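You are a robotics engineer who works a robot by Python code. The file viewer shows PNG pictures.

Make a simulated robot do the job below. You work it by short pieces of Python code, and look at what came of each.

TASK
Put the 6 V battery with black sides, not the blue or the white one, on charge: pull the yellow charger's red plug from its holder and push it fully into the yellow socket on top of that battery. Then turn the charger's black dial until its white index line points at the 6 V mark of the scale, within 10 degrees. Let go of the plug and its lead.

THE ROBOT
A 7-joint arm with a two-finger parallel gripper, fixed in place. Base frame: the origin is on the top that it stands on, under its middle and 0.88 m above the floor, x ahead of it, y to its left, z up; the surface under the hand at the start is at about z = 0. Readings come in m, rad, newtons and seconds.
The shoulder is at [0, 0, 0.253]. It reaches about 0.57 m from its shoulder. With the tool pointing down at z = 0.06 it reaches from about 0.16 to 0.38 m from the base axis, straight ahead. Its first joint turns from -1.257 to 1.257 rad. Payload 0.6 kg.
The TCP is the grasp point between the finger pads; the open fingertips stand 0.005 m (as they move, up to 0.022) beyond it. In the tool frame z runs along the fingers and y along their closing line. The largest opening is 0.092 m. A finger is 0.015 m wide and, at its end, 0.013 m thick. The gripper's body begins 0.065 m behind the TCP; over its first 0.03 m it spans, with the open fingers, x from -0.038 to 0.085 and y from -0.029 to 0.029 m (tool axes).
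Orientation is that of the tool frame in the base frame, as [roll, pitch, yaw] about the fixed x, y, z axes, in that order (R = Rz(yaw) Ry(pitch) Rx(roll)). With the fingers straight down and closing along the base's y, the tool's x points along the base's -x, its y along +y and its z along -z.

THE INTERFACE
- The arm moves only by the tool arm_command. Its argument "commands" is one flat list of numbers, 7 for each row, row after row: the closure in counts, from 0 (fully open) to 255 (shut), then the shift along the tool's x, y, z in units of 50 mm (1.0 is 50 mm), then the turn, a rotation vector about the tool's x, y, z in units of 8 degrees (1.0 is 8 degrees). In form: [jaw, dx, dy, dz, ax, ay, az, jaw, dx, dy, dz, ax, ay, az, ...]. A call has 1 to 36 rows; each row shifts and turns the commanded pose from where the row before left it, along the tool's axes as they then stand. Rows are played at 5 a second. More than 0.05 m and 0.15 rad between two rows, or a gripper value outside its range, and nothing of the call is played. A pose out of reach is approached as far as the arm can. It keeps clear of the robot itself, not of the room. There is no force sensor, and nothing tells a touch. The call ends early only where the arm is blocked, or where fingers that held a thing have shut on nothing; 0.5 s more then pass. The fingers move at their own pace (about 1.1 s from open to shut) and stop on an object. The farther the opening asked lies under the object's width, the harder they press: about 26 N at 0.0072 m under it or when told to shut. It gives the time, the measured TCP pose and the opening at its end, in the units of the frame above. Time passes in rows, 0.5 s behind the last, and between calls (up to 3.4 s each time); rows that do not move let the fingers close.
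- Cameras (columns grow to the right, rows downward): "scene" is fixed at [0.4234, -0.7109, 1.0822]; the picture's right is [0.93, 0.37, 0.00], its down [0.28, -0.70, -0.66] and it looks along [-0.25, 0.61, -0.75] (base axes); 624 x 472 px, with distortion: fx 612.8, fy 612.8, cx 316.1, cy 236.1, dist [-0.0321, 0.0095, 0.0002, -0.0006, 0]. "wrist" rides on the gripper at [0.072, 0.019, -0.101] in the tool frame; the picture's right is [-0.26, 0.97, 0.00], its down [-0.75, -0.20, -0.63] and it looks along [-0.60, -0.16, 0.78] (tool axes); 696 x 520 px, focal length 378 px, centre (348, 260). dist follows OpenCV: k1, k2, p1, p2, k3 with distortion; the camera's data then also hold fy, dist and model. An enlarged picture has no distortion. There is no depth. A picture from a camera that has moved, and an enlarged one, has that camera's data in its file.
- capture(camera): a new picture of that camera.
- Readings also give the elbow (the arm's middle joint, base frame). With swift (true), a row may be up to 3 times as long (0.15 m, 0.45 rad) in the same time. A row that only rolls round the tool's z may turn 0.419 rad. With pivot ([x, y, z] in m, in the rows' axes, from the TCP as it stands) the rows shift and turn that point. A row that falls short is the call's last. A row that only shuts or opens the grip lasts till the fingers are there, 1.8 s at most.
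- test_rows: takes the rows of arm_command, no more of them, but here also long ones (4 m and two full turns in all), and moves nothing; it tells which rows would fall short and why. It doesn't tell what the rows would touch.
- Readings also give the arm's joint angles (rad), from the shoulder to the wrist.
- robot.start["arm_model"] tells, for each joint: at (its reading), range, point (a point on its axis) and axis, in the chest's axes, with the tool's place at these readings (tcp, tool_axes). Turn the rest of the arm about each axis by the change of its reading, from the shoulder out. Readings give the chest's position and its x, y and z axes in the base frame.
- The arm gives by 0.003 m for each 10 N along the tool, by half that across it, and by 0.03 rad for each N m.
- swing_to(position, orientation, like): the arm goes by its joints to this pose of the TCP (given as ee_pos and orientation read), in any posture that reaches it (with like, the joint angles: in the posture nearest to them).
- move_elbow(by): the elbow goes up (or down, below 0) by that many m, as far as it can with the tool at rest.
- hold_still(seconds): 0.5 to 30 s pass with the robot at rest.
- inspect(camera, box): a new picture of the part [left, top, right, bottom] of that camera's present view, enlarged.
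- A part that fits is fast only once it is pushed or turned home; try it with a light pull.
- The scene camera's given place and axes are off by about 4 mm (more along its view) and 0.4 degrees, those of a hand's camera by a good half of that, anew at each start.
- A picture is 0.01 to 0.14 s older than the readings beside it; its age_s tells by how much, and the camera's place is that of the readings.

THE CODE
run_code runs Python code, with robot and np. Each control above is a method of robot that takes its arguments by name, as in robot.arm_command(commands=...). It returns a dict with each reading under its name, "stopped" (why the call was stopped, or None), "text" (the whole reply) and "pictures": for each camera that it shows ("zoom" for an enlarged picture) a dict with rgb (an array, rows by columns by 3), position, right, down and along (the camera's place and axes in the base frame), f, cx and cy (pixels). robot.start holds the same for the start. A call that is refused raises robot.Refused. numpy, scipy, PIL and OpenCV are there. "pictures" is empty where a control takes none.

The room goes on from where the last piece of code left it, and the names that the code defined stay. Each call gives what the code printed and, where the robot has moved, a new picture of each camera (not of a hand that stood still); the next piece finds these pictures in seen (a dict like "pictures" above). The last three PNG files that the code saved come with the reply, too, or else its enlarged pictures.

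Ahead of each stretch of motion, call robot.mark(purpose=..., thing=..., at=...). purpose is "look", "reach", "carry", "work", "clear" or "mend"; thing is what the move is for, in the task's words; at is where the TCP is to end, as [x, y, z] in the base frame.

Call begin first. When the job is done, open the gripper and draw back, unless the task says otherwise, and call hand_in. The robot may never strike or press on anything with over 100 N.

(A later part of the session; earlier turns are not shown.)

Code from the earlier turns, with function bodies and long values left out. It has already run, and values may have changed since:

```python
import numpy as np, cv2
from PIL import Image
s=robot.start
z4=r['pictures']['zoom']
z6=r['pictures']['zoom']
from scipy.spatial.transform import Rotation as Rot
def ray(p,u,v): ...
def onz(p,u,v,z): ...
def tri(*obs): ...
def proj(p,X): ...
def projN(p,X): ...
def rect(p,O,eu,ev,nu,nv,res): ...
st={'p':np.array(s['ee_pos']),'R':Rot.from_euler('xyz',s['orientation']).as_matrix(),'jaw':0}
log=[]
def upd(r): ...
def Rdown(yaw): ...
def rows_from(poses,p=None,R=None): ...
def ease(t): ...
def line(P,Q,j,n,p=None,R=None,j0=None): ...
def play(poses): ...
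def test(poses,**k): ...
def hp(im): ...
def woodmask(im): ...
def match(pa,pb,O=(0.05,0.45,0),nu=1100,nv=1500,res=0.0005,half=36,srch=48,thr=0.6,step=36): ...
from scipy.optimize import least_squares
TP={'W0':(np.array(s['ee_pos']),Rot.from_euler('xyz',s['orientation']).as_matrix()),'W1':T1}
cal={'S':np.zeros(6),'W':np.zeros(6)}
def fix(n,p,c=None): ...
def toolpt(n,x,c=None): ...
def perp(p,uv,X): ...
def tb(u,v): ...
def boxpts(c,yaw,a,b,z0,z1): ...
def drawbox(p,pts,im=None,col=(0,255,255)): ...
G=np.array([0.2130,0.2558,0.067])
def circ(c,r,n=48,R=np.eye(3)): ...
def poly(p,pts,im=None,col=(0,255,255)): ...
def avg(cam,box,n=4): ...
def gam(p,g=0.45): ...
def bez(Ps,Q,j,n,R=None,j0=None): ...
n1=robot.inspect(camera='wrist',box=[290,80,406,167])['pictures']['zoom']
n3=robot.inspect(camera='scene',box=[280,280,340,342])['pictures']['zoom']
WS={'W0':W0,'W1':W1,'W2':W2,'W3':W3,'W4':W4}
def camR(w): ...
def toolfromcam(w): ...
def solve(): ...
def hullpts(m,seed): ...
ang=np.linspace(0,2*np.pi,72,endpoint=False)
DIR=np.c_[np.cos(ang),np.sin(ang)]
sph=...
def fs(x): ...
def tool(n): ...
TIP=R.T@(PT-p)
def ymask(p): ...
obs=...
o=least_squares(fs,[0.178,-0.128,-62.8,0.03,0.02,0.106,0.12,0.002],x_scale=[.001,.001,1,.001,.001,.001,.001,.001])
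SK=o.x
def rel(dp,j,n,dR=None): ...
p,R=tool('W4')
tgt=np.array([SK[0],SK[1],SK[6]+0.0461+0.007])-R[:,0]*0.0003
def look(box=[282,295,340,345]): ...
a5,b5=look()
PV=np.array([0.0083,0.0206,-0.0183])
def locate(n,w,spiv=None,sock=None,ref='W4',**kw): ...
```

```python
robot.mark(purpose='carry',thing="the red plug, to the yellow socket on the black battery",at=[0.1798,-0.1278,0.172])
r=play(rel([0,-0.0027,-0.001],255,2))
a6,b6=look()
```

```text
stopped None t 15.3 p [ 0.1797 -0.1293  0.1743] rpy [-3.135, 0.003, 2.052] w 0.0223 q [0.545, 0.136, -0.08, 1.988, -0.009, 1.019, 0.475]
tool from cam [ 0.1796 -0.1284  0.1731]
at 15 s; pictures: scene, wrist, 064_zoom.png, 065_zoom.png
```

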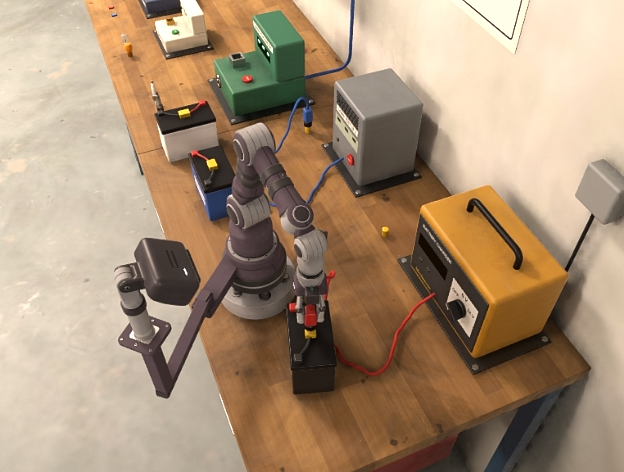

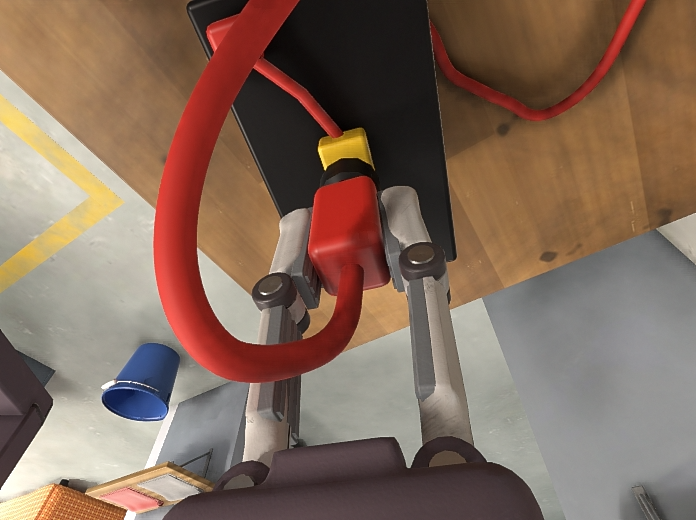

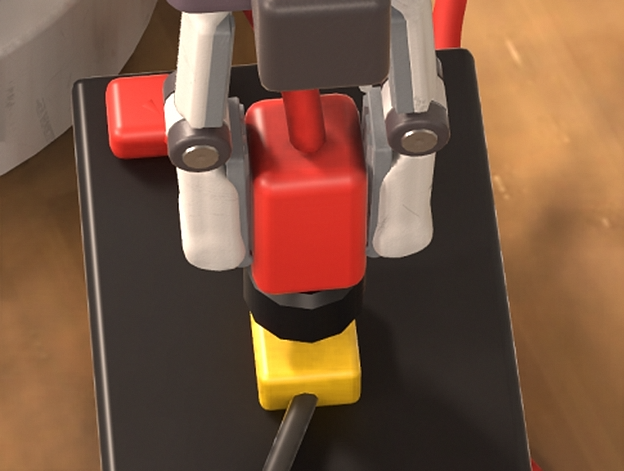

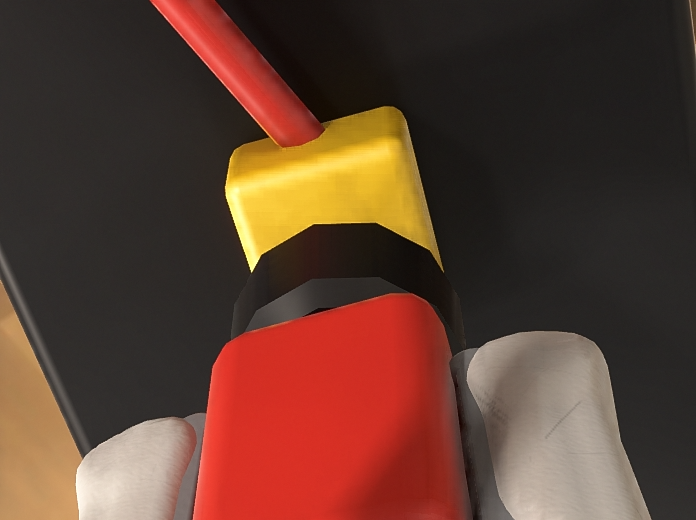

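```python
def pivs(a):
    out=[]
    for (u,v) in [(204,143),(423,127)]:
        t=a5['rgb'][v-22:v+23,u-24:u+25];c=cv2.matchTemplate(np.ascontiguousarray(a['rgb'][:,u-70:u+71]),np.ascontiguousarray(t),cv2.TM_CCOEFF_NORMED)
        _,mx,_,(i,j)=cv2.minMaxLoc(c)
        du=0.5*(c[j,i-1]-c[j,i+1])/(c[j,i-1]-2*mx+c[j,i+1]);dv=0.5*(c[j-1,i]-c[j+1,i])/(c[j-1,i]-2*mx+c[j+1,i])
        out.append((i+du+24+u-70,j+dv+22))
    return (a,*out)
locate('W6',seen['wrist'],pivs(a6),(b6,(320,200)))
```

```text
W6 48 cost 2.4 116 tool [ 0.1804 -0.1284  0.1728] z [-0.0038 -0.0028 -1.    ] tip-socket mm [ 0.5184 -0.6427  5.3838]
at 15 s; pictures: none, as the robot has not moved
```

```python
robot.mark(purpose='work',thing="push the red plug into the yellow socket",at=[0.1798,-0.1278,0.162])
r=play(rel([-0.0004,0.0004,-0.0105],255,6))
a7,b7=look()
w=robot.capture(camera='wrist')['pictures']['wrist']
locate('W7',w,pivs(a7),(b7,(320,200)))
```

```text
stopped None t 16.7 p [ 0.1794 -0.1289  0.1662] rpy [-3.141, 0.001, 2.052] w 0.0223 q [0.548, 0.15, -0.082, 2.014, -0.017, 0.977, 0.475]
tool from cam [ 0.1803 -0.1264  0.1656]
W7 45 cost 2.4 110 tool [ 0.1799 -0.1281  0.1653] z [-0.0004 -0.001  -1.    ] tip-socket mm [ 0.1795 -0.2461 -2.1199]
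at 17 s; pictures: scene, wrist, 068_zoom.png, 069_zoom.png
```

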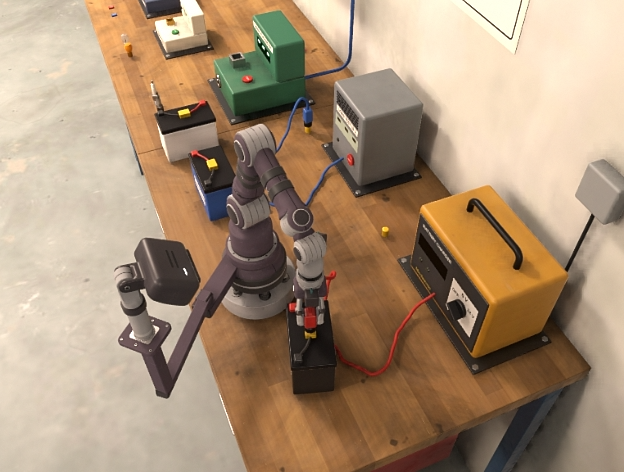

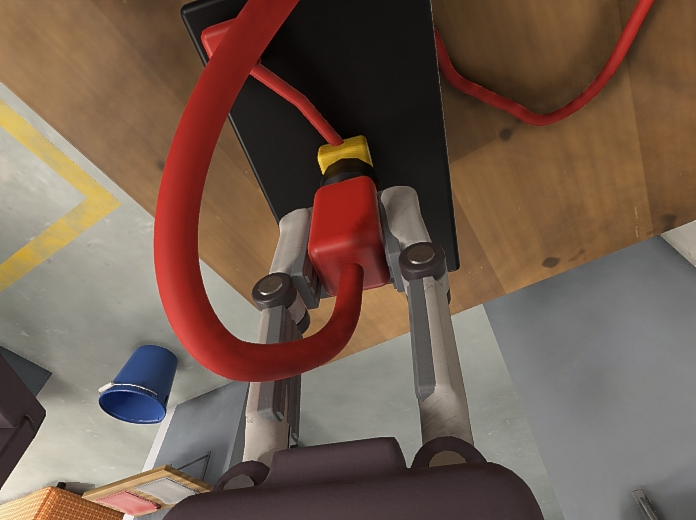

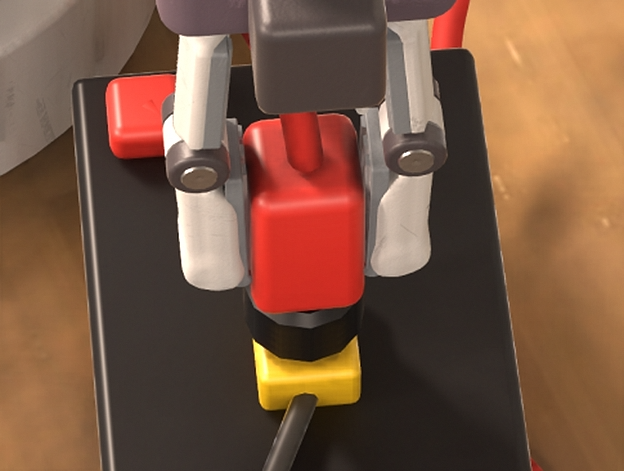

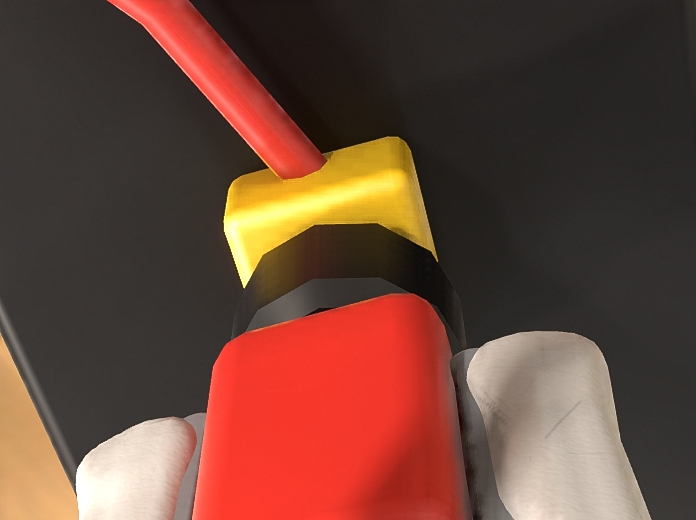

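```python
robot.mark(purpose='work',thing="push the red plug into the yellow socket",at=[0.1798,-0.1278,0.160])
r=play(rel([0,0,-0.005],255,4))
a8,b8=look()
w=robot.capture(camera='wrist')['pictures']['wrist']
locate('W8',w,pivs(a8),(b8,(320,200)))
```

```text
stopped None t 18.0 p [ 0.1793 -0.1289  0.1661] rpy [-3.14, -0.001, 2.055] w 0.0223 q [0.548, 0.152, -0.082, 2.014, -0.017, 0.979, 0.471]
tool from cam [ 0.1803 -0.1264  0.1654]
W8 45 cost 2.9 110 tool [ 0.1799 -0.1281  0.1653] z [-0.0009 -0.     -1.    ] tip-socket mm [ 0.1089 -0.202  -2.107 ]
at 18 s; pictures: scene, wrist, 073_zoom.png, 074_zoom.png
```

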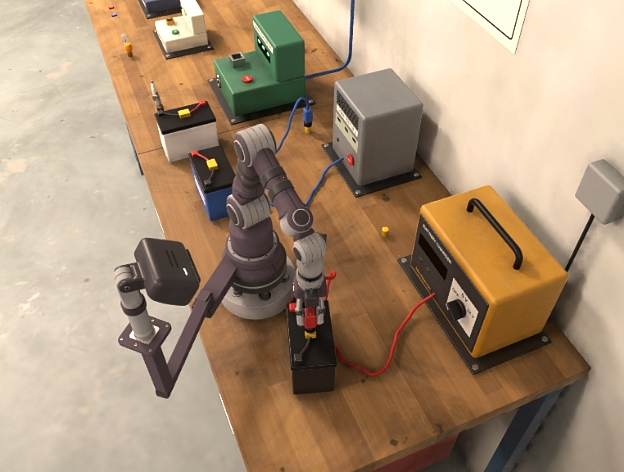

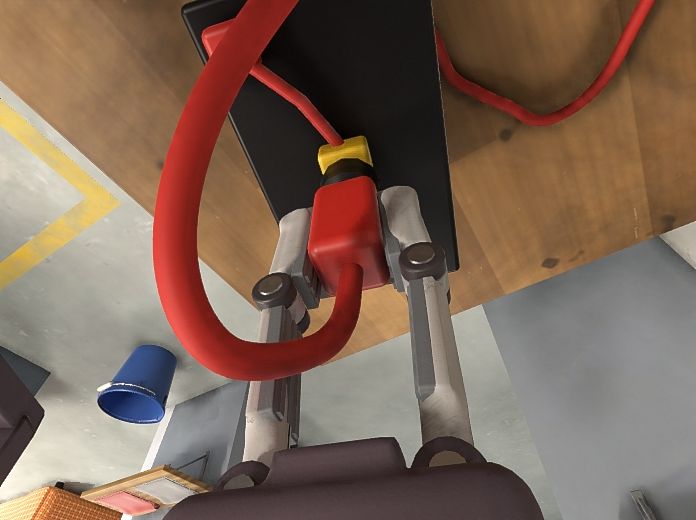

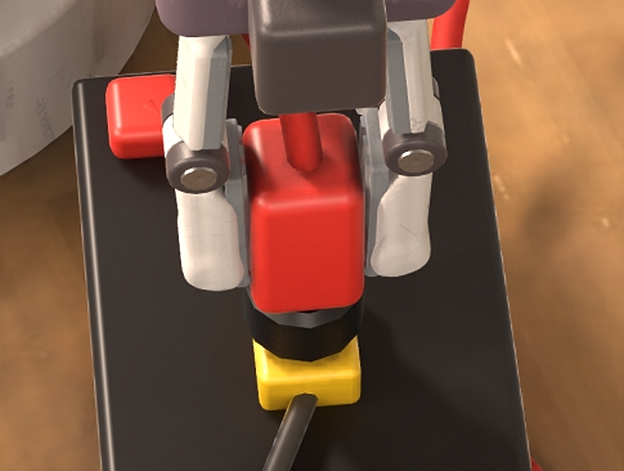

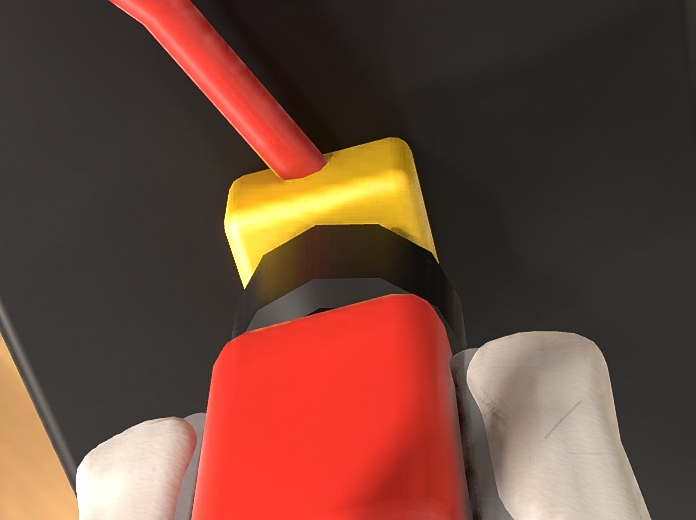

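```python
t=robot.test_rows(commands=[255,0,0,-14,0,0,0]);print(t)
print(r['text'])
def shift(a,b,box):
    x0,y0,x1,y1=box
    A=cv2.GaussianBlur(a['rgb'][y0:y1,x0:x1,0].astype(np.float32),(0,0),1.5);B=cv2.GaussianBlur(b['rgb'][y0:y1,x0:x1,0].astype(np.float32),(0,0),1.5)
    W=np.eye(2,3,dtype=np.float32);cc,W=cv2.findTransformECC(A,B,W,cv2.MOTION_TRANSLATION,(3,100,1e-6));return W[:,2]
for b in [b5,b7,b8]: print(shift(b6,b,(260,285,420,345)),shift(b6,b,(480,310,640,380)))
```

```text
{'stopped': None, 'text': 'would fall short: row 1 (row 1: joint 6 at its end (1 is at the shoulder); short by 0.499 m and 0.017 rad; no clear posture reaches the last pose from here)', 'would fall short': 'row 1 (row 1: joint 6 at its end (1 is at the shoulder); short by 0.499 m and 0.017 rad; no clear posture reaches the last pose from here)', 'pictures': {}}
time: 18.0
ee_pos: [0.1793, -0.1289, 0.1661]
orientation: [-3.14, -0.001, 2.055]
grip_width: 0.0223
joint angles: [0.548, 0.152, -0.082, 2.014, -0.017, 0.979, 0.471]
elbow: [0.0424, -0.0294, 0.4355]
joints allow a turn about the tool's z of: [2.443, -3.491]
chest position: [0.0006, 0.0009, 0.2519]
chest axes: [[1.0, 0.0, 0.0001], [0.0, 1.0, -0.0001], [-0.0001, 0.0001, 1.0]]
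[0.19   0.0289] [-0.0111 -0.0471]
[-0.1927  0.3444] [0.1328 0.0922]
[-0.1848  0.7657] [0.0238 0.1082]
at 18 s; pictures: scene, wrist
```

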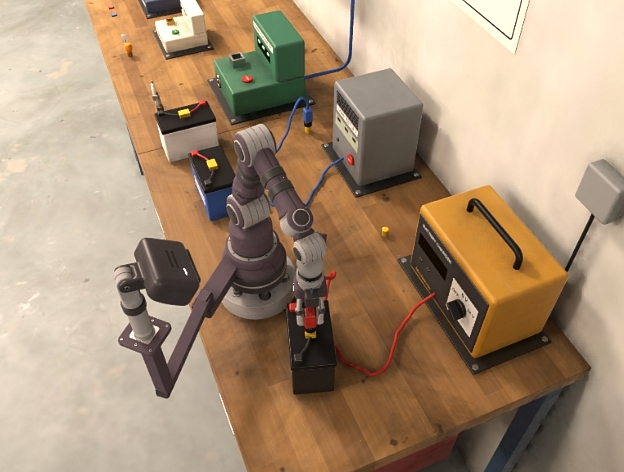

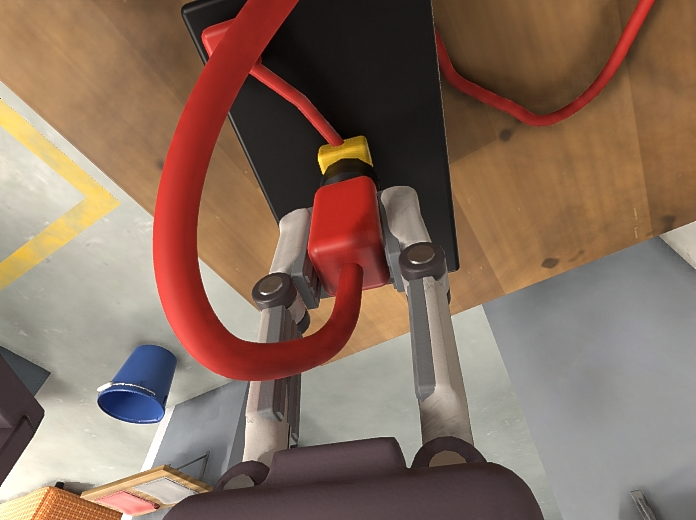

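```python
def probe():
    lo,hi=2.0,6.0
    for _ in range(12):
        m=(lo+hi)/2
        if 'every row' in robot.test_rows(commands=[255,0,0,-m,0,0,0])['text']: lo=m
        else: hi=m
    return lo*50
pb0=probe()
robot.mark(purpose='work',thing="light test pull on the red plug",at=[0.1798,-0.1278,0.167])
r=play(rel([0,0,0.002],255,1))
pb1=probe();print(pb0,pb1)
a9,b9=look()
print(shift(b6,b9,(260,285,420,345)),pivs(a8)[1:],pivs(a9)[1:])
```

```text
stopped None t 18.4 p [ 0.1793 -0.1289  0.1661] rpy [-3.14, 0.001, 2.055] w 0.0223 q [0.546, 0.15, -0.082, 2.016, -0.016, 0.977, 0.471]
203.61328125 201.513671875
tool from cam [ 0.1802 -0.1264  0.1654]
[-0.1967  0.8963] ((np.float32(198.18958), np.float32(179.23456)), (np.float32(415.80966), np.float32(161.87299))) ((np.float32(198.1847), np.float32(179.01413)), (np.float32(415.74588), np.float32(161.79282)))
at 18 s; pictures: scene, wrist, 104_zoom.png, 105_zoom.png
```

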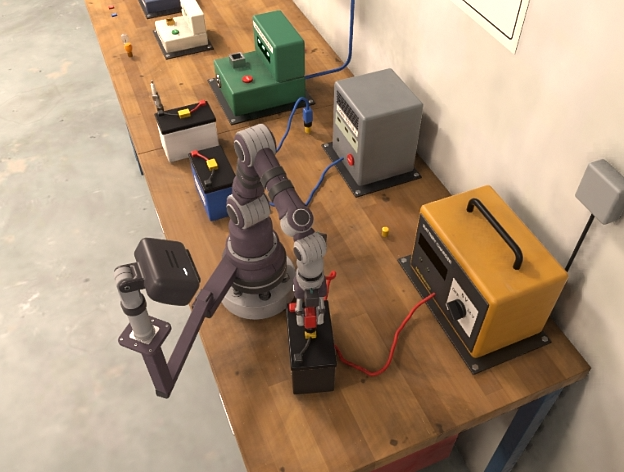

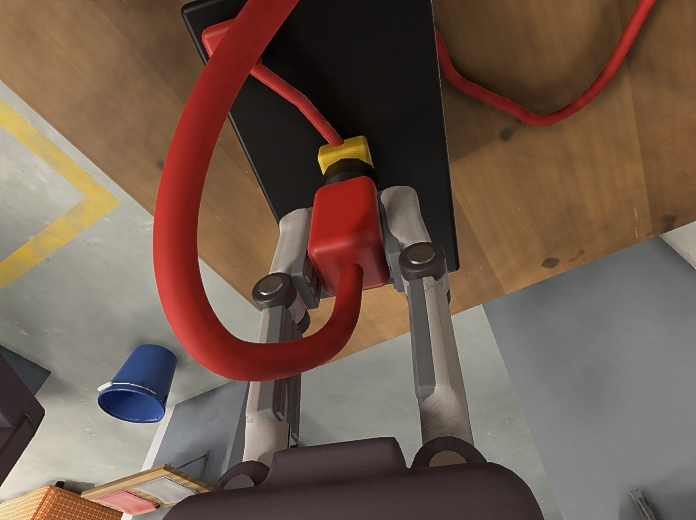

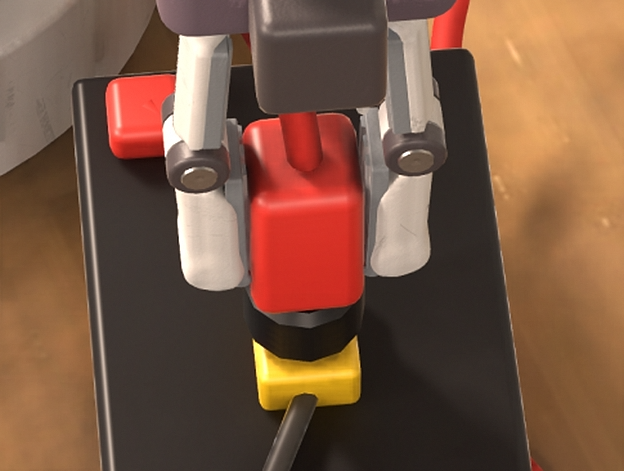

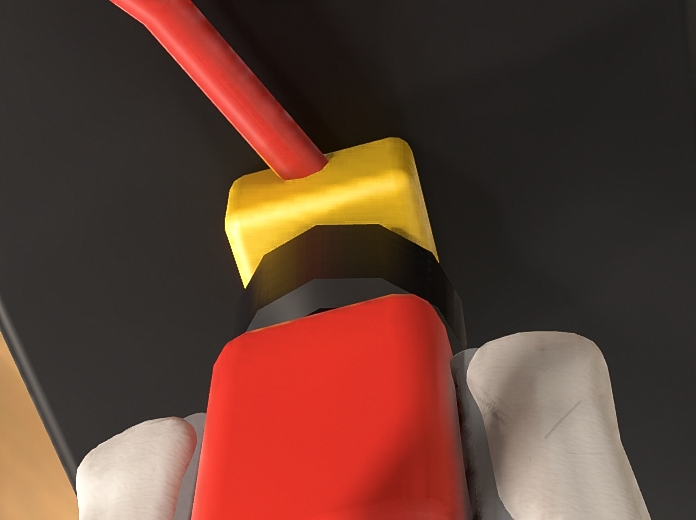

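```python
r=play(rel([0,0,0.0082],255,4))
a10,b10=look()
print(shift(b6,b10,(260,285,420,345)),pivs(a10)[1:])
w=robot.capture(camera='wrist')['pictures']['wrist']
locate('W10',w,pivs(a10),(b10,(320,200)))
```

```text
stopped None t 19.5 p [ 0.1805 -0.1284  0.167 ] rpy [-3.137, 0.0, 2.051] w 0.0223 q [0.545, 0.147, -0.082, 2.009, -0.012, 0.99, 0.475]
tool from cam [ 0.1795 -0.1275  0.168 ]
[-0.2185  0.81  ] ((np.float32(197.60886), np.float32(172.7035)), (np.float32(415.4428), np.float32(156.95418)))
W10 44 cost 3.3 108 tool [ 0.1798 -0.1281  0.167 ] z [-0.0039 -0.002  -1.    ] tip-socket mm [-0.1431 -0.2716 -0.3511]
at 20 s; pictures: scene, wrist, 108_zoom.png, 109_zoom.png
```

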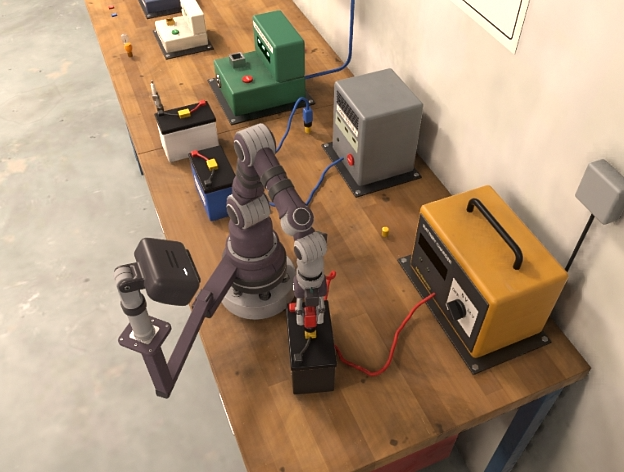

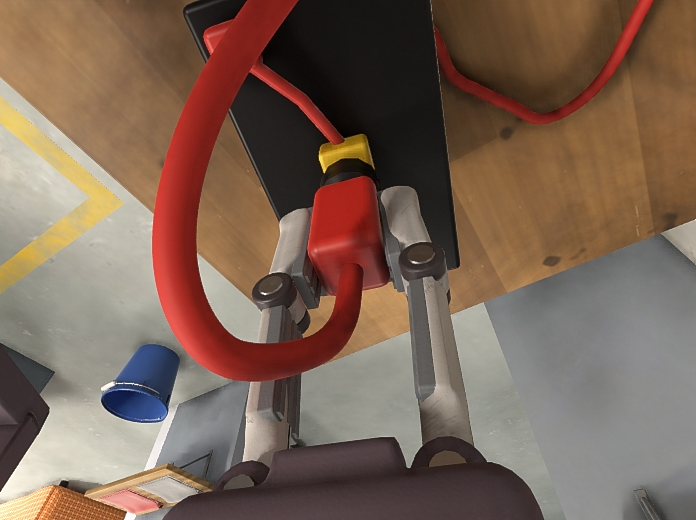

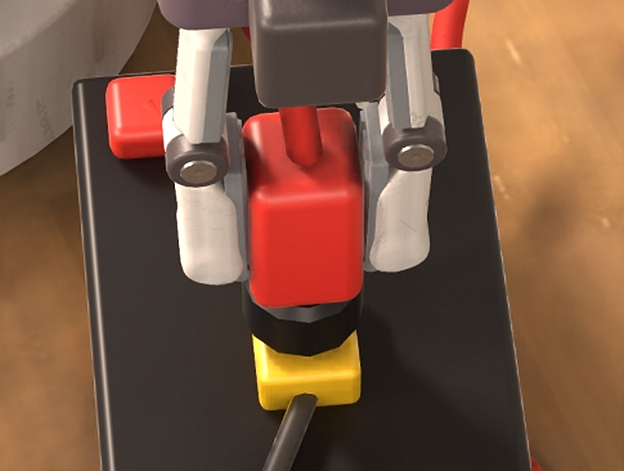

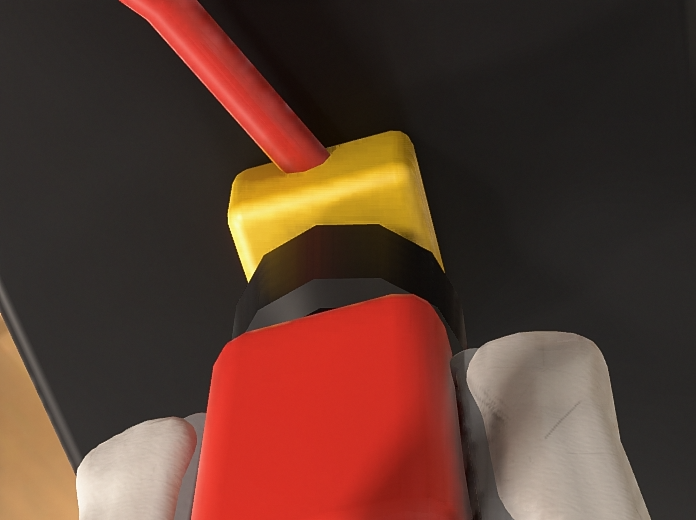

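```python
robot.mark(purpose='work',thing="light test pull on the red plug",at=[0.1798,-0.1278,0.169])
r=play(rel([0,0,0.002],255,2))
a11,b11=look()
print(shift(b6,b11,(260,285,420,345)),pivs(a11)[1:])
w=robot.capture(camera='wrist')['pictures']['wrist']
locate('W11',w,pivs(a11),(b11,(320,200)))
```

```text
stopped None t 20.3 p [ 0.1793 -0.1291  0.1695] rpy [-3.137, 0.002, 2.051] w 0.0223 q [0.543, 0.141, -0.082, 2.002, -0.01, 1.0, 0.475]
tool from cam [ 0.179  -0.1267  0.1693]
[-0.1858  0.7309] ((np.float32(198.53543), np.float32(166.13943)), (np.float32(416.89206), np.float32(150.1471)))
W11 46 cost 2.7 112 tool [ 0.1799 -0.128   0.1691] z [-0.0035 -0.0031 -1.    ] tip-socket mm [ 0.071  -0.2188  1.7719]
at 20 s; pictures: scene, wrist, 113_zoom.png, 114_zoom.png
```

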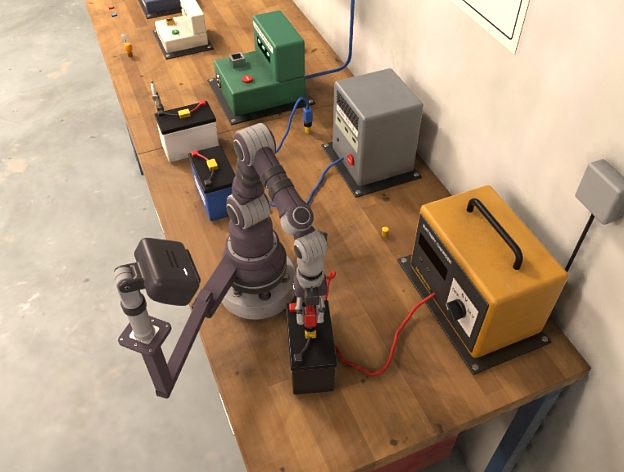

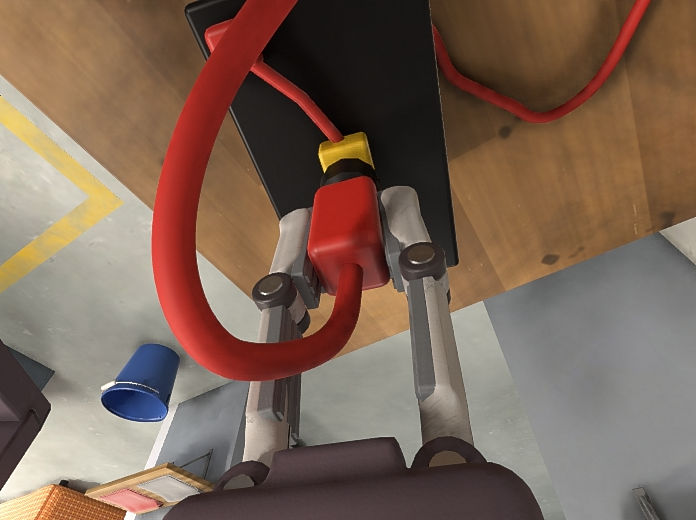

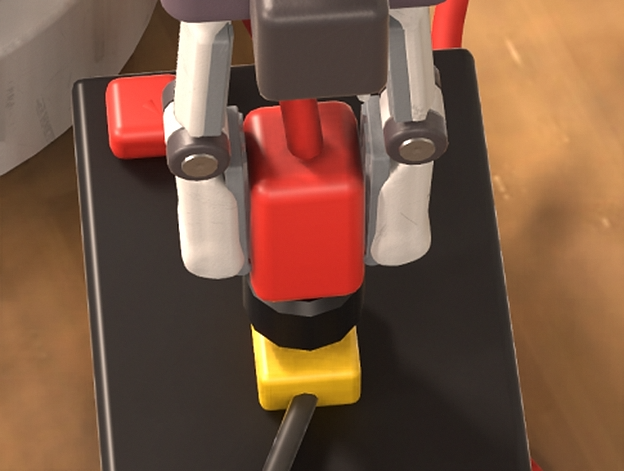

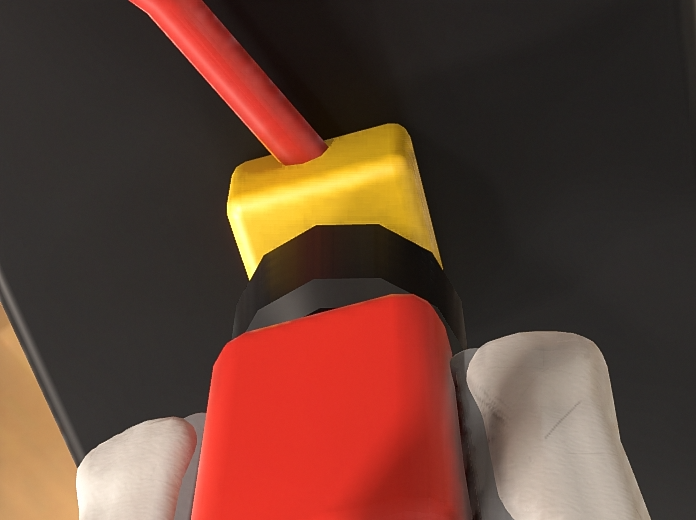

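```python
def H(p,R):
    T=np.eye(4);T[:3,:3]=R;T[:3,3]=p;return T
ms=[H(x['ee_pos'],Rot.from_euler('xyz',x['orientation']).as_matrix()) for x in [s]+log]
p4,R4=tool('W4')
def rl(i,d,dR=np.eye(3)): return H(ms[i][:3,3]+d,dR@ms[i][:3,:3])
tg=[H([0.217,0.25,0.155],Rdown(43.5)),H(G,Rdown(44)),rl(2,[0,0,.075]),H([0.178,-0.128,0.225],Rdown(-62.8)),rl(4,tgt-p4,Rdown(-62.2)@R4.T),rl(5,[0,-.0027,-.001]),rl(6,[-.0004,.0004,-.0105]),rl(7,[0,0,-.005]),rl(8,[0,0,.002]),rl(9,[0,0,.0082]),rl(10,[0,0,.002])]
C=H([0.2033,0.006,0.311],Rdown(0))
for i,t in enumerate(tg):
    C=C@np.linalg.inv(ms[i])@t;n='W%d'%(i+1)
    print(n,C[:3,3],C[:3,2],((tool(n)[0]-C[:3,3])*1000,tool(n)[1][:,2]) if n in cal else '')
l1=robot.inspect(camera='scene',box=[405,225,470,290])['pictures']['zoom']
```

```text
W1 [0.2166 0.2502 0.1553] [ 0.      0.0006 -1.    ] (array([0.9802, 0.4276, 0.0718]), array([-0.0033, -0.0072, -1.    ]))
W2 [0.2123 0.2561 0.0681] [ 0.004  0.008 -1.   ] (array([ 0.368 , -1.5584, -0.2239]), array([ 0.0049,  0.0087, -0.9999]))
W3 [0.2124 0.2561 0.1431] [ 0.004  0.008 -1.   ] (array([-0.0954, -1.0335, -1.0318]), array([ 0.0058,  0.0077, -1.    ]))
W4 [ 0.1798 -0.1257  0.2266] [ 0.0007 -0.0016 -1.    ] (array([ 0.6291, -1.657 ,  0.4279]), array([ 0.0032,  0.0009, -1.    ]))
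W5 [ 0.179  -0.1263  0.174 ] [-0.0024 -0.0025 -1.    ] (array([ 0.9373,  1.1341, -1.0497]), array([-0.0045, -0.0022, -1.    ]))
W6 [ 0.179  -0.129   0.1729] [-0.0024 -0.0025 -1.    ] (array([ 1.3809,  0.5313, -0.1935]), array([-0.0038, -0.0028, -1.    ]))
W7 [ 0.1787 -0.1285  0.1624] [-0.0024 -0.0025 -1.    ] (array([1.2631, 0.4145, 2.8028]), array([-0.0004, -0.001 , -1.    ]))
W8 [ 0.1786 -0.1285  0.1574] [-0.0024 -0.0025 -1.    ] (array([1.2286, 0.4202, 7.8153]), array([-0.0009, -0.    , -1.    ]))
W9 [ 0.1786 -0.1285  0.1594] [-0.0024 -0.0025 -1.    ] 
W10 [ 0.1787 -0.1285  0.1676] [-0.0024 -0.0025 -1.    ] (array([ 1.1014,  0.4267, -0.629 ]), array([-0.0039, -0.002 , -1.    ]))
W11 [ 0.1786 -0.1285  0.1696] [-0.0024 -0.0025 -1.    ] (array([ 1.2994,  0.5303, -0.5057]), array([-0.0035, -0.0031, -1.    ]))
at 20 s; pictures: 117_zoom.png
```

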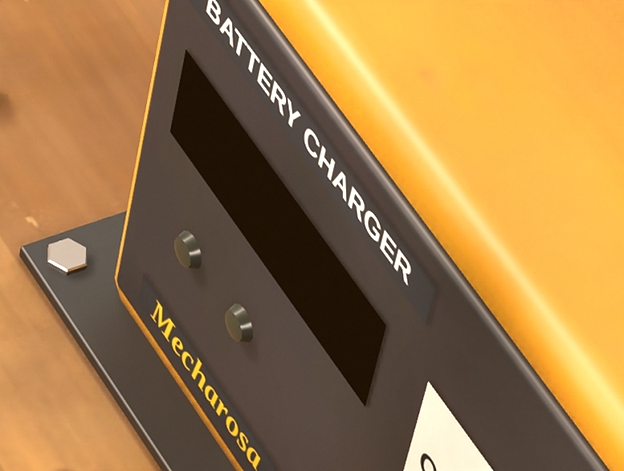

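```python
cm={'p':C[:3,3].copy(),'R':C[:3,:3].copy()}
def playc(poses,**k):
    r=robot.arm_command(commands=rows_from(poses,cm['p'],cm['R']),**k);st['jaw']=poses[-1][2];cm['p'],cm['R']=poses[-1][0].copy(),poses[-1][1].copy();upd(r);return r
def zs(seq):
    out=[];p=cm['p']
    for z,n in seq:
        P=np.r_[p[:2],z];out+=line(P,cm['R'],255,n,p=p,R=cm['R']);p=P
    return out
def check(n):
    a,b=look();w=robot.capture(camera='wrist')['pictures']['wrist']
    print('slip px',shift(b6,b,(260,285,420,345)),'cmd',cm['p']);locate(n,w,pivs(a),(b,(320,200)));return a,b
robot.mark(purpose='work',thing="lift the red plug clear and press it home in the yellow socket",at=[0.1798,-0.1278,0.165])
r=playc(zs([(0.195,4),(0.1555,9),(0.1555,1)]))
a12,b12=check('W12')
l2=robot.inspect(camera='scene',box=[405,225,470,290])['pictures']['zoom']
```

```text
stopped None t 23.1 p [ 0.1798 -0.1288  0.1656] rpy [-3.133, -0.002, 2.052] w 0.0223 q [0.541, 0.155, -0.086, 2.009, -0.01, 0.983, 0.473]
tool from cam [ 0.1803 -0.1271  0.1661]
slip px [-0.1002  1.1927] cmd [ 0.1786 -0.1285  0.1555]
W12 44 cost 4.8 108 tool [ 0.18   -0.1281  0.1651] z [-0.0064 -0.0015 -1.    ] tip-socket mm [ 0.026  -0.2535 -2.3179]
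at 23 s; pictures: scene, wrist, 119_zoom.png, 120_zoom.png, 122_zoom.png
```

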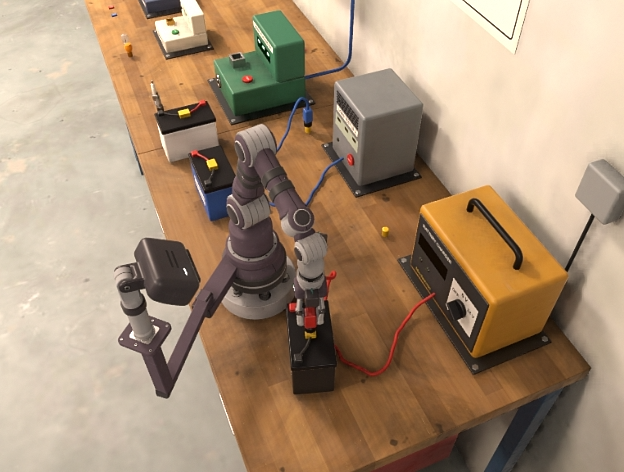

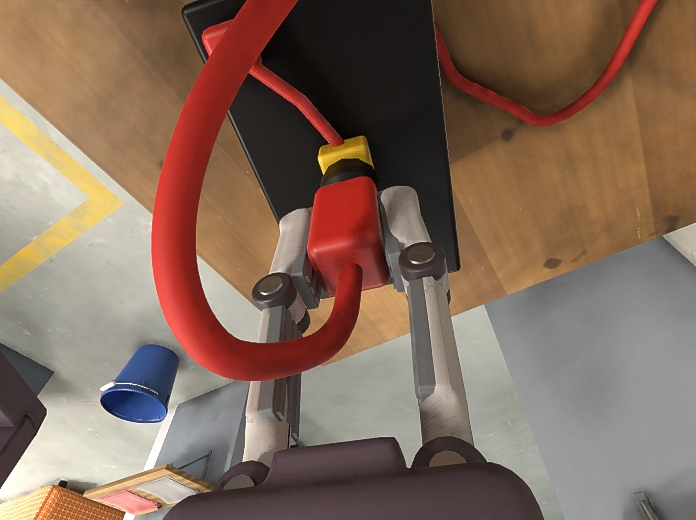

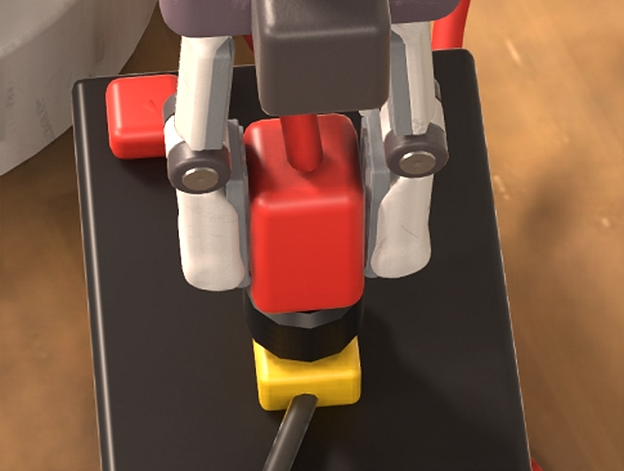

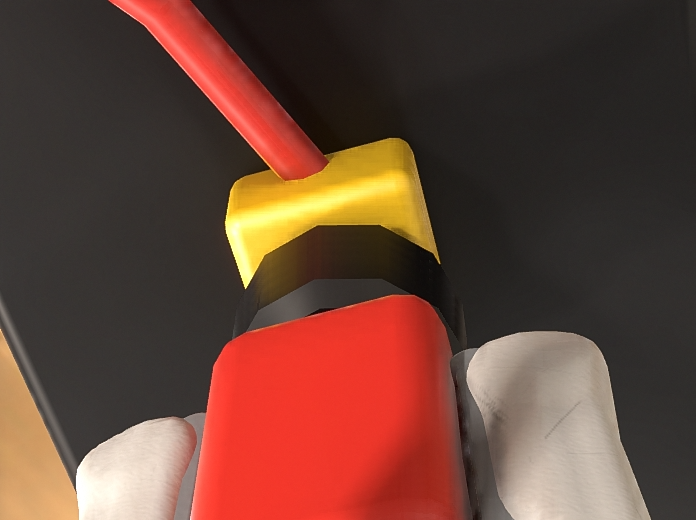

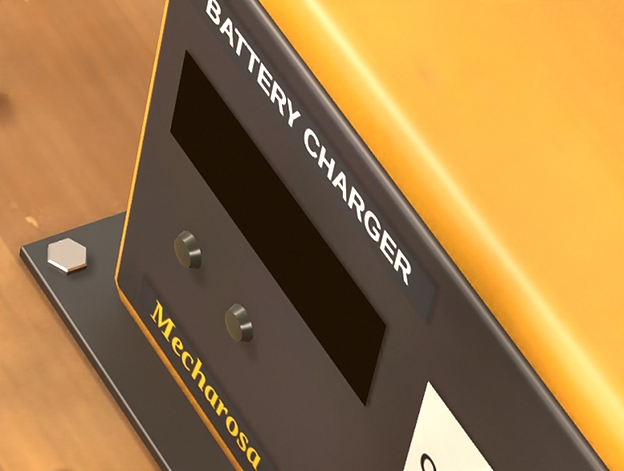

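```python
robot.mark(purpose='work',thing="light test pull on the red plug",at=[0.1798,-0.1278,0.166])
r=playc(zs([(0.1665,6)]))
a13,b13=check('W13')
l3=robot.inspect(camera='scene',box=[405,225,470,290])['pictures']['zoom']
```

```text
stopped None t 24.4 p [ 0.1797 -0.1288  0.1656] rpy [-3.133, 0.0, 2.052] w 0.0223 q [0.539, 0.154, -0.086, 2.011, -0.01, 0.981, 0.473]
tool from cam [ 0.1802 -0.127   0.1661]
slip px [-0.197   1.2303] cmd [ 0.1786 -0.1285  0.1665]
W13 44 cost 4.0 108 tool [ 0.18  -0.128  0.165] z [-0.0058 -0.0031 -1.    ] tip-socket mm [-0.0322 -0.2768 -2.3218]
at 24 s; pictures: scene, wrist, 125_zoom.png, 126_zoom.png, 128_zoom.png
```

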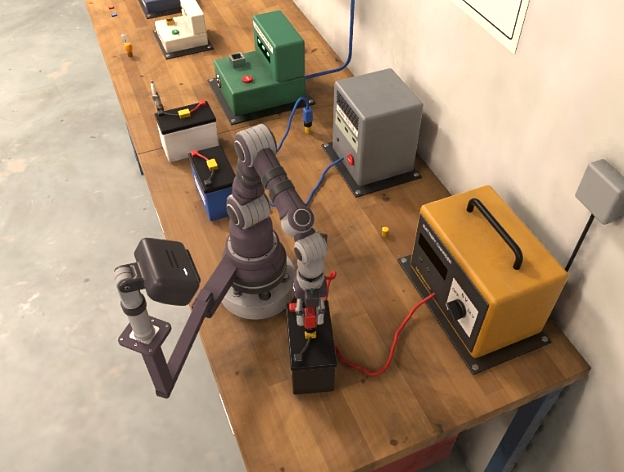

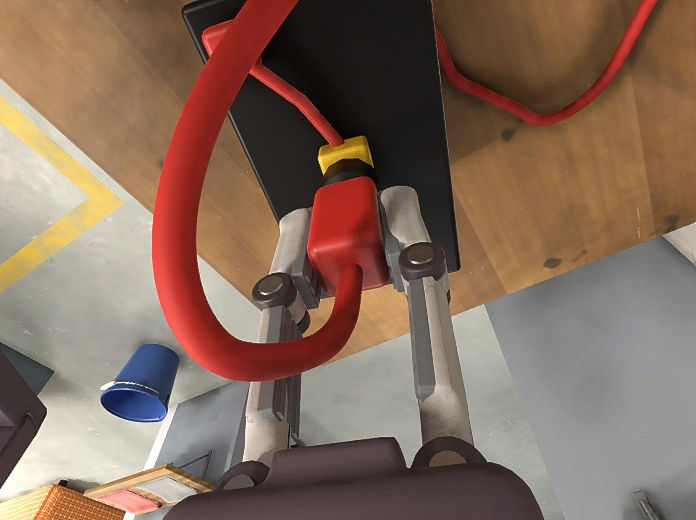

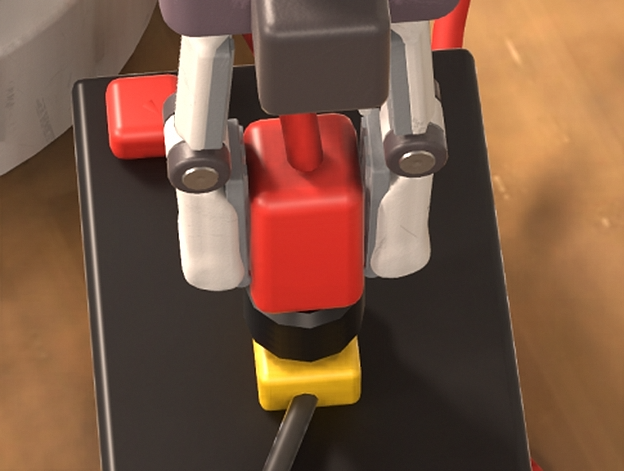

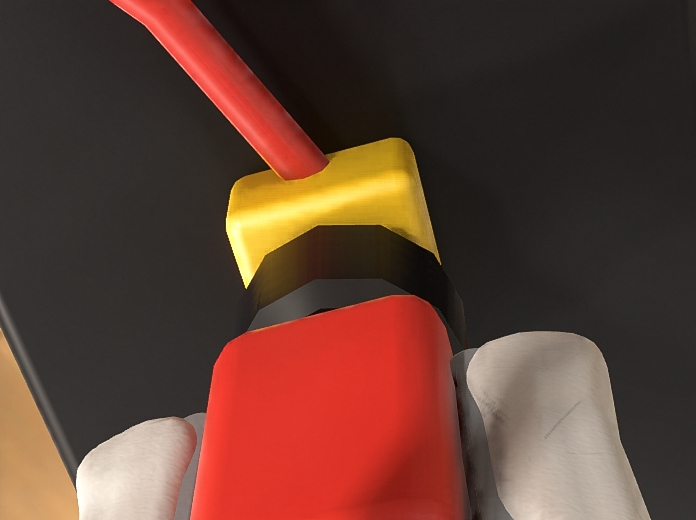

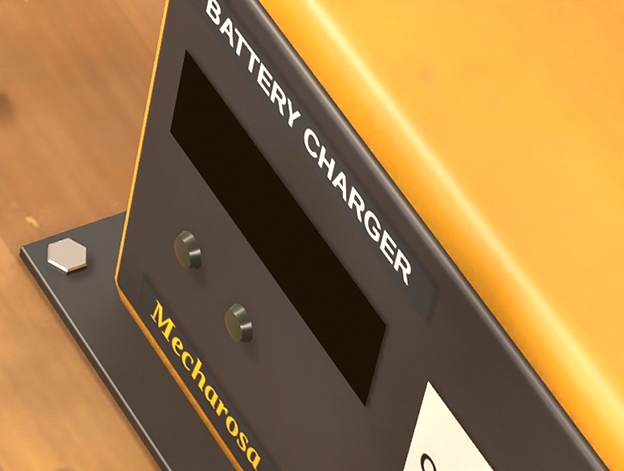

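```python
print(pivs(a12)[1:],pivs(a13)[1:])
r=playc(zs([(0.1670,1)]))
a14,b14=check('W14')
print(pivs(a14)[1:])
```

```text
((np.float32(199.2826), np.float32(179.61331)), (np.float32(417.36267), np.float32(163.44098))) ((np.float32(199.14514), np.float32(179.10435)), (np.float32(416.76947), np.float32(163.01546)))
stopped None t 24.8 p [ 0.1797 -0.1288  0.1656] rpy [-3.133, 0.0, 2.052] w 0.0223 q [0.539, 0.154, -0.086, 2.011, -0.01, 0.981, 0.473]
tool from cam [ 0.1802 -0.127   0.1661]
slip px [-0.1043  1.2392] cmd [ 0.1786 -0.1285  0.167 ]
W14 43 cost 4.1 106 tool [ 0.1799 -0.128   0.1651] z [-0.0058 -0.0029 -1.    ] tip-socket mm [-0.0399 -0.2643 -2.3091]
((np.float32(199.14929), np.float32(179.0905)), (np.float32(416.73248), np.float32(162.99533)))
at 25 s; pictures: scene, wrist, 131_zoom.png, 132_zoom.png
```

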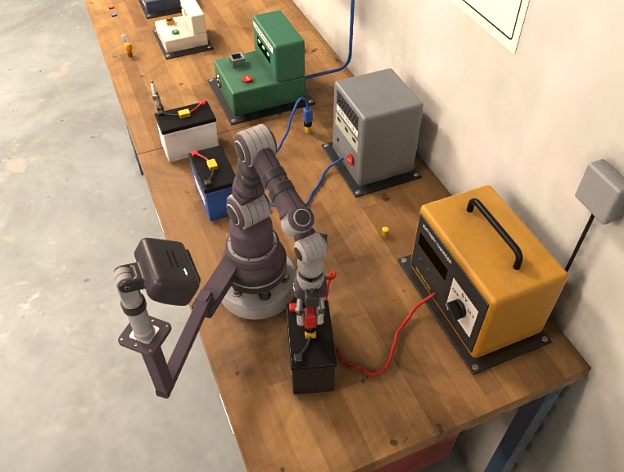

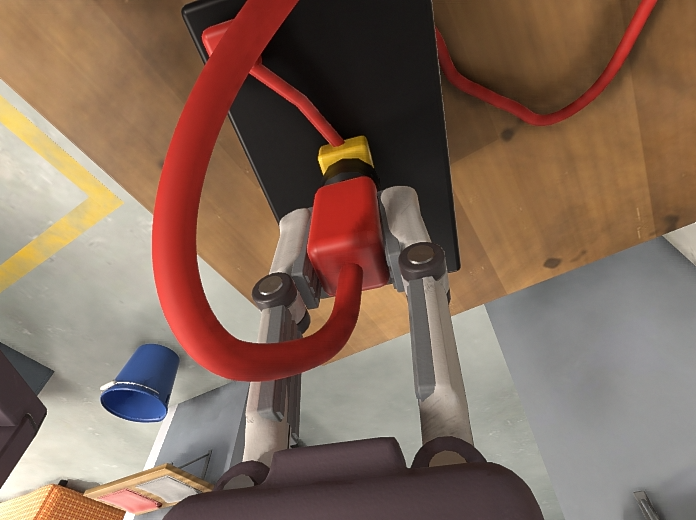

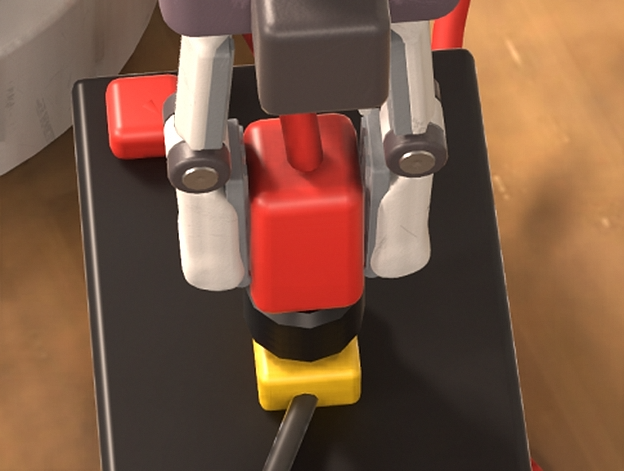

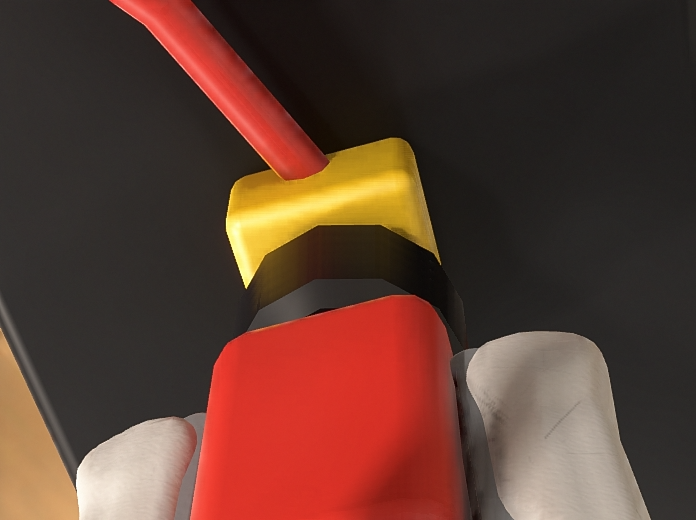

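```python
def slip(n=3):
    b=avg('wrist',[260,100,440,235],n);return b
q0=slip()
r=robot.hold_still(seconds=8);upd(r)
q1=slip()
print(shift(q0,q1,(260,285,420,345)),shift(q0,q1,(480,310,640,380)),shift(q0,q1,(210,120,440,215)))
a15,b15=check('W15');print(pivs(a15)[1:])
```

```text
stopped None t 32.8 p [ 0.1795 -0.1288  0.1676] rpy [-3.136, 0.0, 2.05] w 0.022 q [0.543, 0.145, -0.087, 2.011, -0.014, 0.988, 0.473]
[ 0.9473 -0.2611] [-0.1265 -0.0069] [ 5.5962 -7.8881]
tool from cam [ 0.1792 -0.1276  0.1664]
slip px [0.3374 1.1073] cmd [ 0.1786 -0.1285  0.167 ]
W15 44 cost 2.8 108 tool [ 0.1793 -0.1283  0.1667] z [-0.0024 -0.0027 -1.    ] tip-socket mm [-0.5689 -0.5501 -0.6724]
((np.float32(194.75378), np.float32(173.64752)), (np.float32(412.3022), np.float32(157.7358)))
at 33 s; pictures: scene, wrist, 141_zoom.png, 142_zoom.png, 143_zoom.png
```

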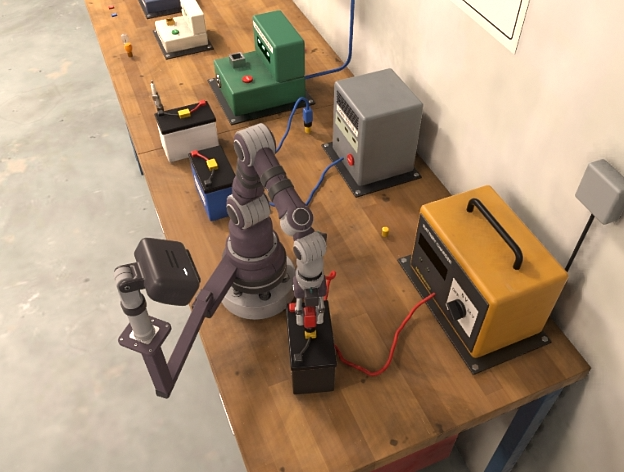

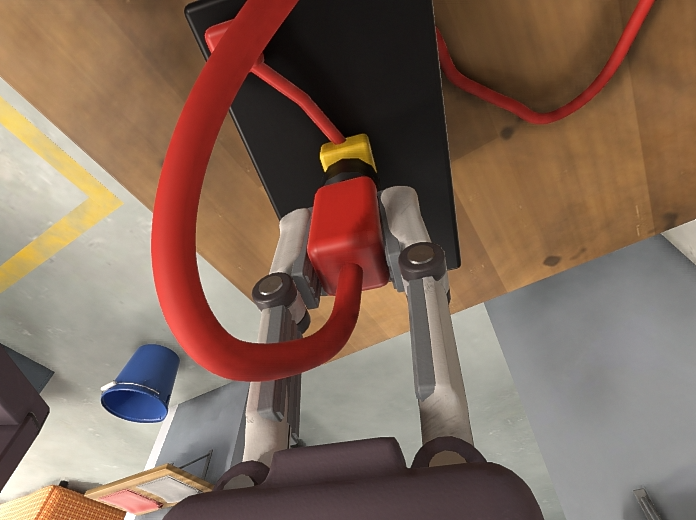

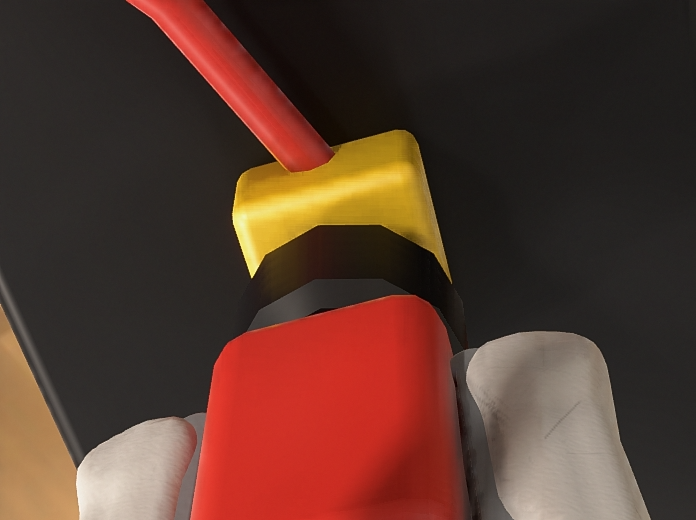

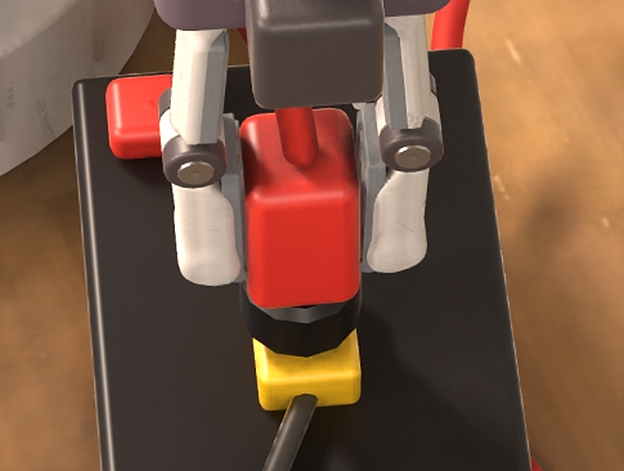

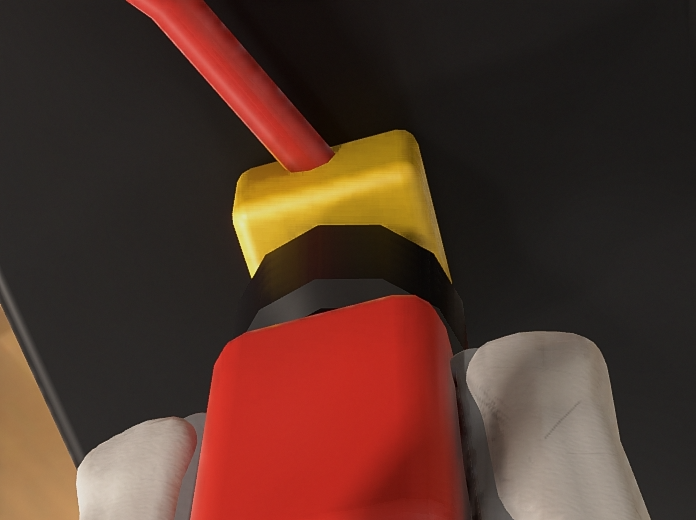

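```python
robot.mark(purpose='work',thing="lift the red plug clear and press it home in the yellow socket",at=[0.1798,-0.1278,0.165])
r=playc(zs([(0.195,4),(0.1555,9),(0.1555,1),(0.1662,6)]))
r=robot.hold_still(seconds=2.5);upd(r)
a16,b16=check('W16');print(pivs(a16)[1:])
l4=robot.inspect(camera='scene',box=[405,225,470,290])['pictures']['zoom']
```

```text
stopped None t 37.1 p [ 0.1808 -0.1284  0.1656] rpy [-3.136, 0.0, 2.049] w 0.022 q [0.538, 0.154, -0.091, 2.007, -0.014, 0.983, 0.475]
stopped None t 39.6 p [ 0.1808 -0.1284  0.1659] rpy [-3.136, 0.0, 2.049] w 0.022 q [0.538, 0.154, -0.091, 2.007, -0.014, 0.984, 0.475]
tool from cam [ 0.1808 -0.1279  0.1652]
slip px [-1.7849  6.8625] cmd [ 0.1786 -0.1285  0.1662]
W16 44 cost 4.3 108 tool [ 0.1801 -0.1286  0.1656] z [-0.0032 -0.003  -1.    ] tip-socket mm [ 0.2771 -0.8556 -1.746 ]
((np.float32(198.92386), np.float32(179.6363)), (np.float32(416.20367), np.float32(163.81496)))
at 40 s; pictures: scene, wrist, 148_zoom.png, 149_zoom.png, 151_zoom.png
```

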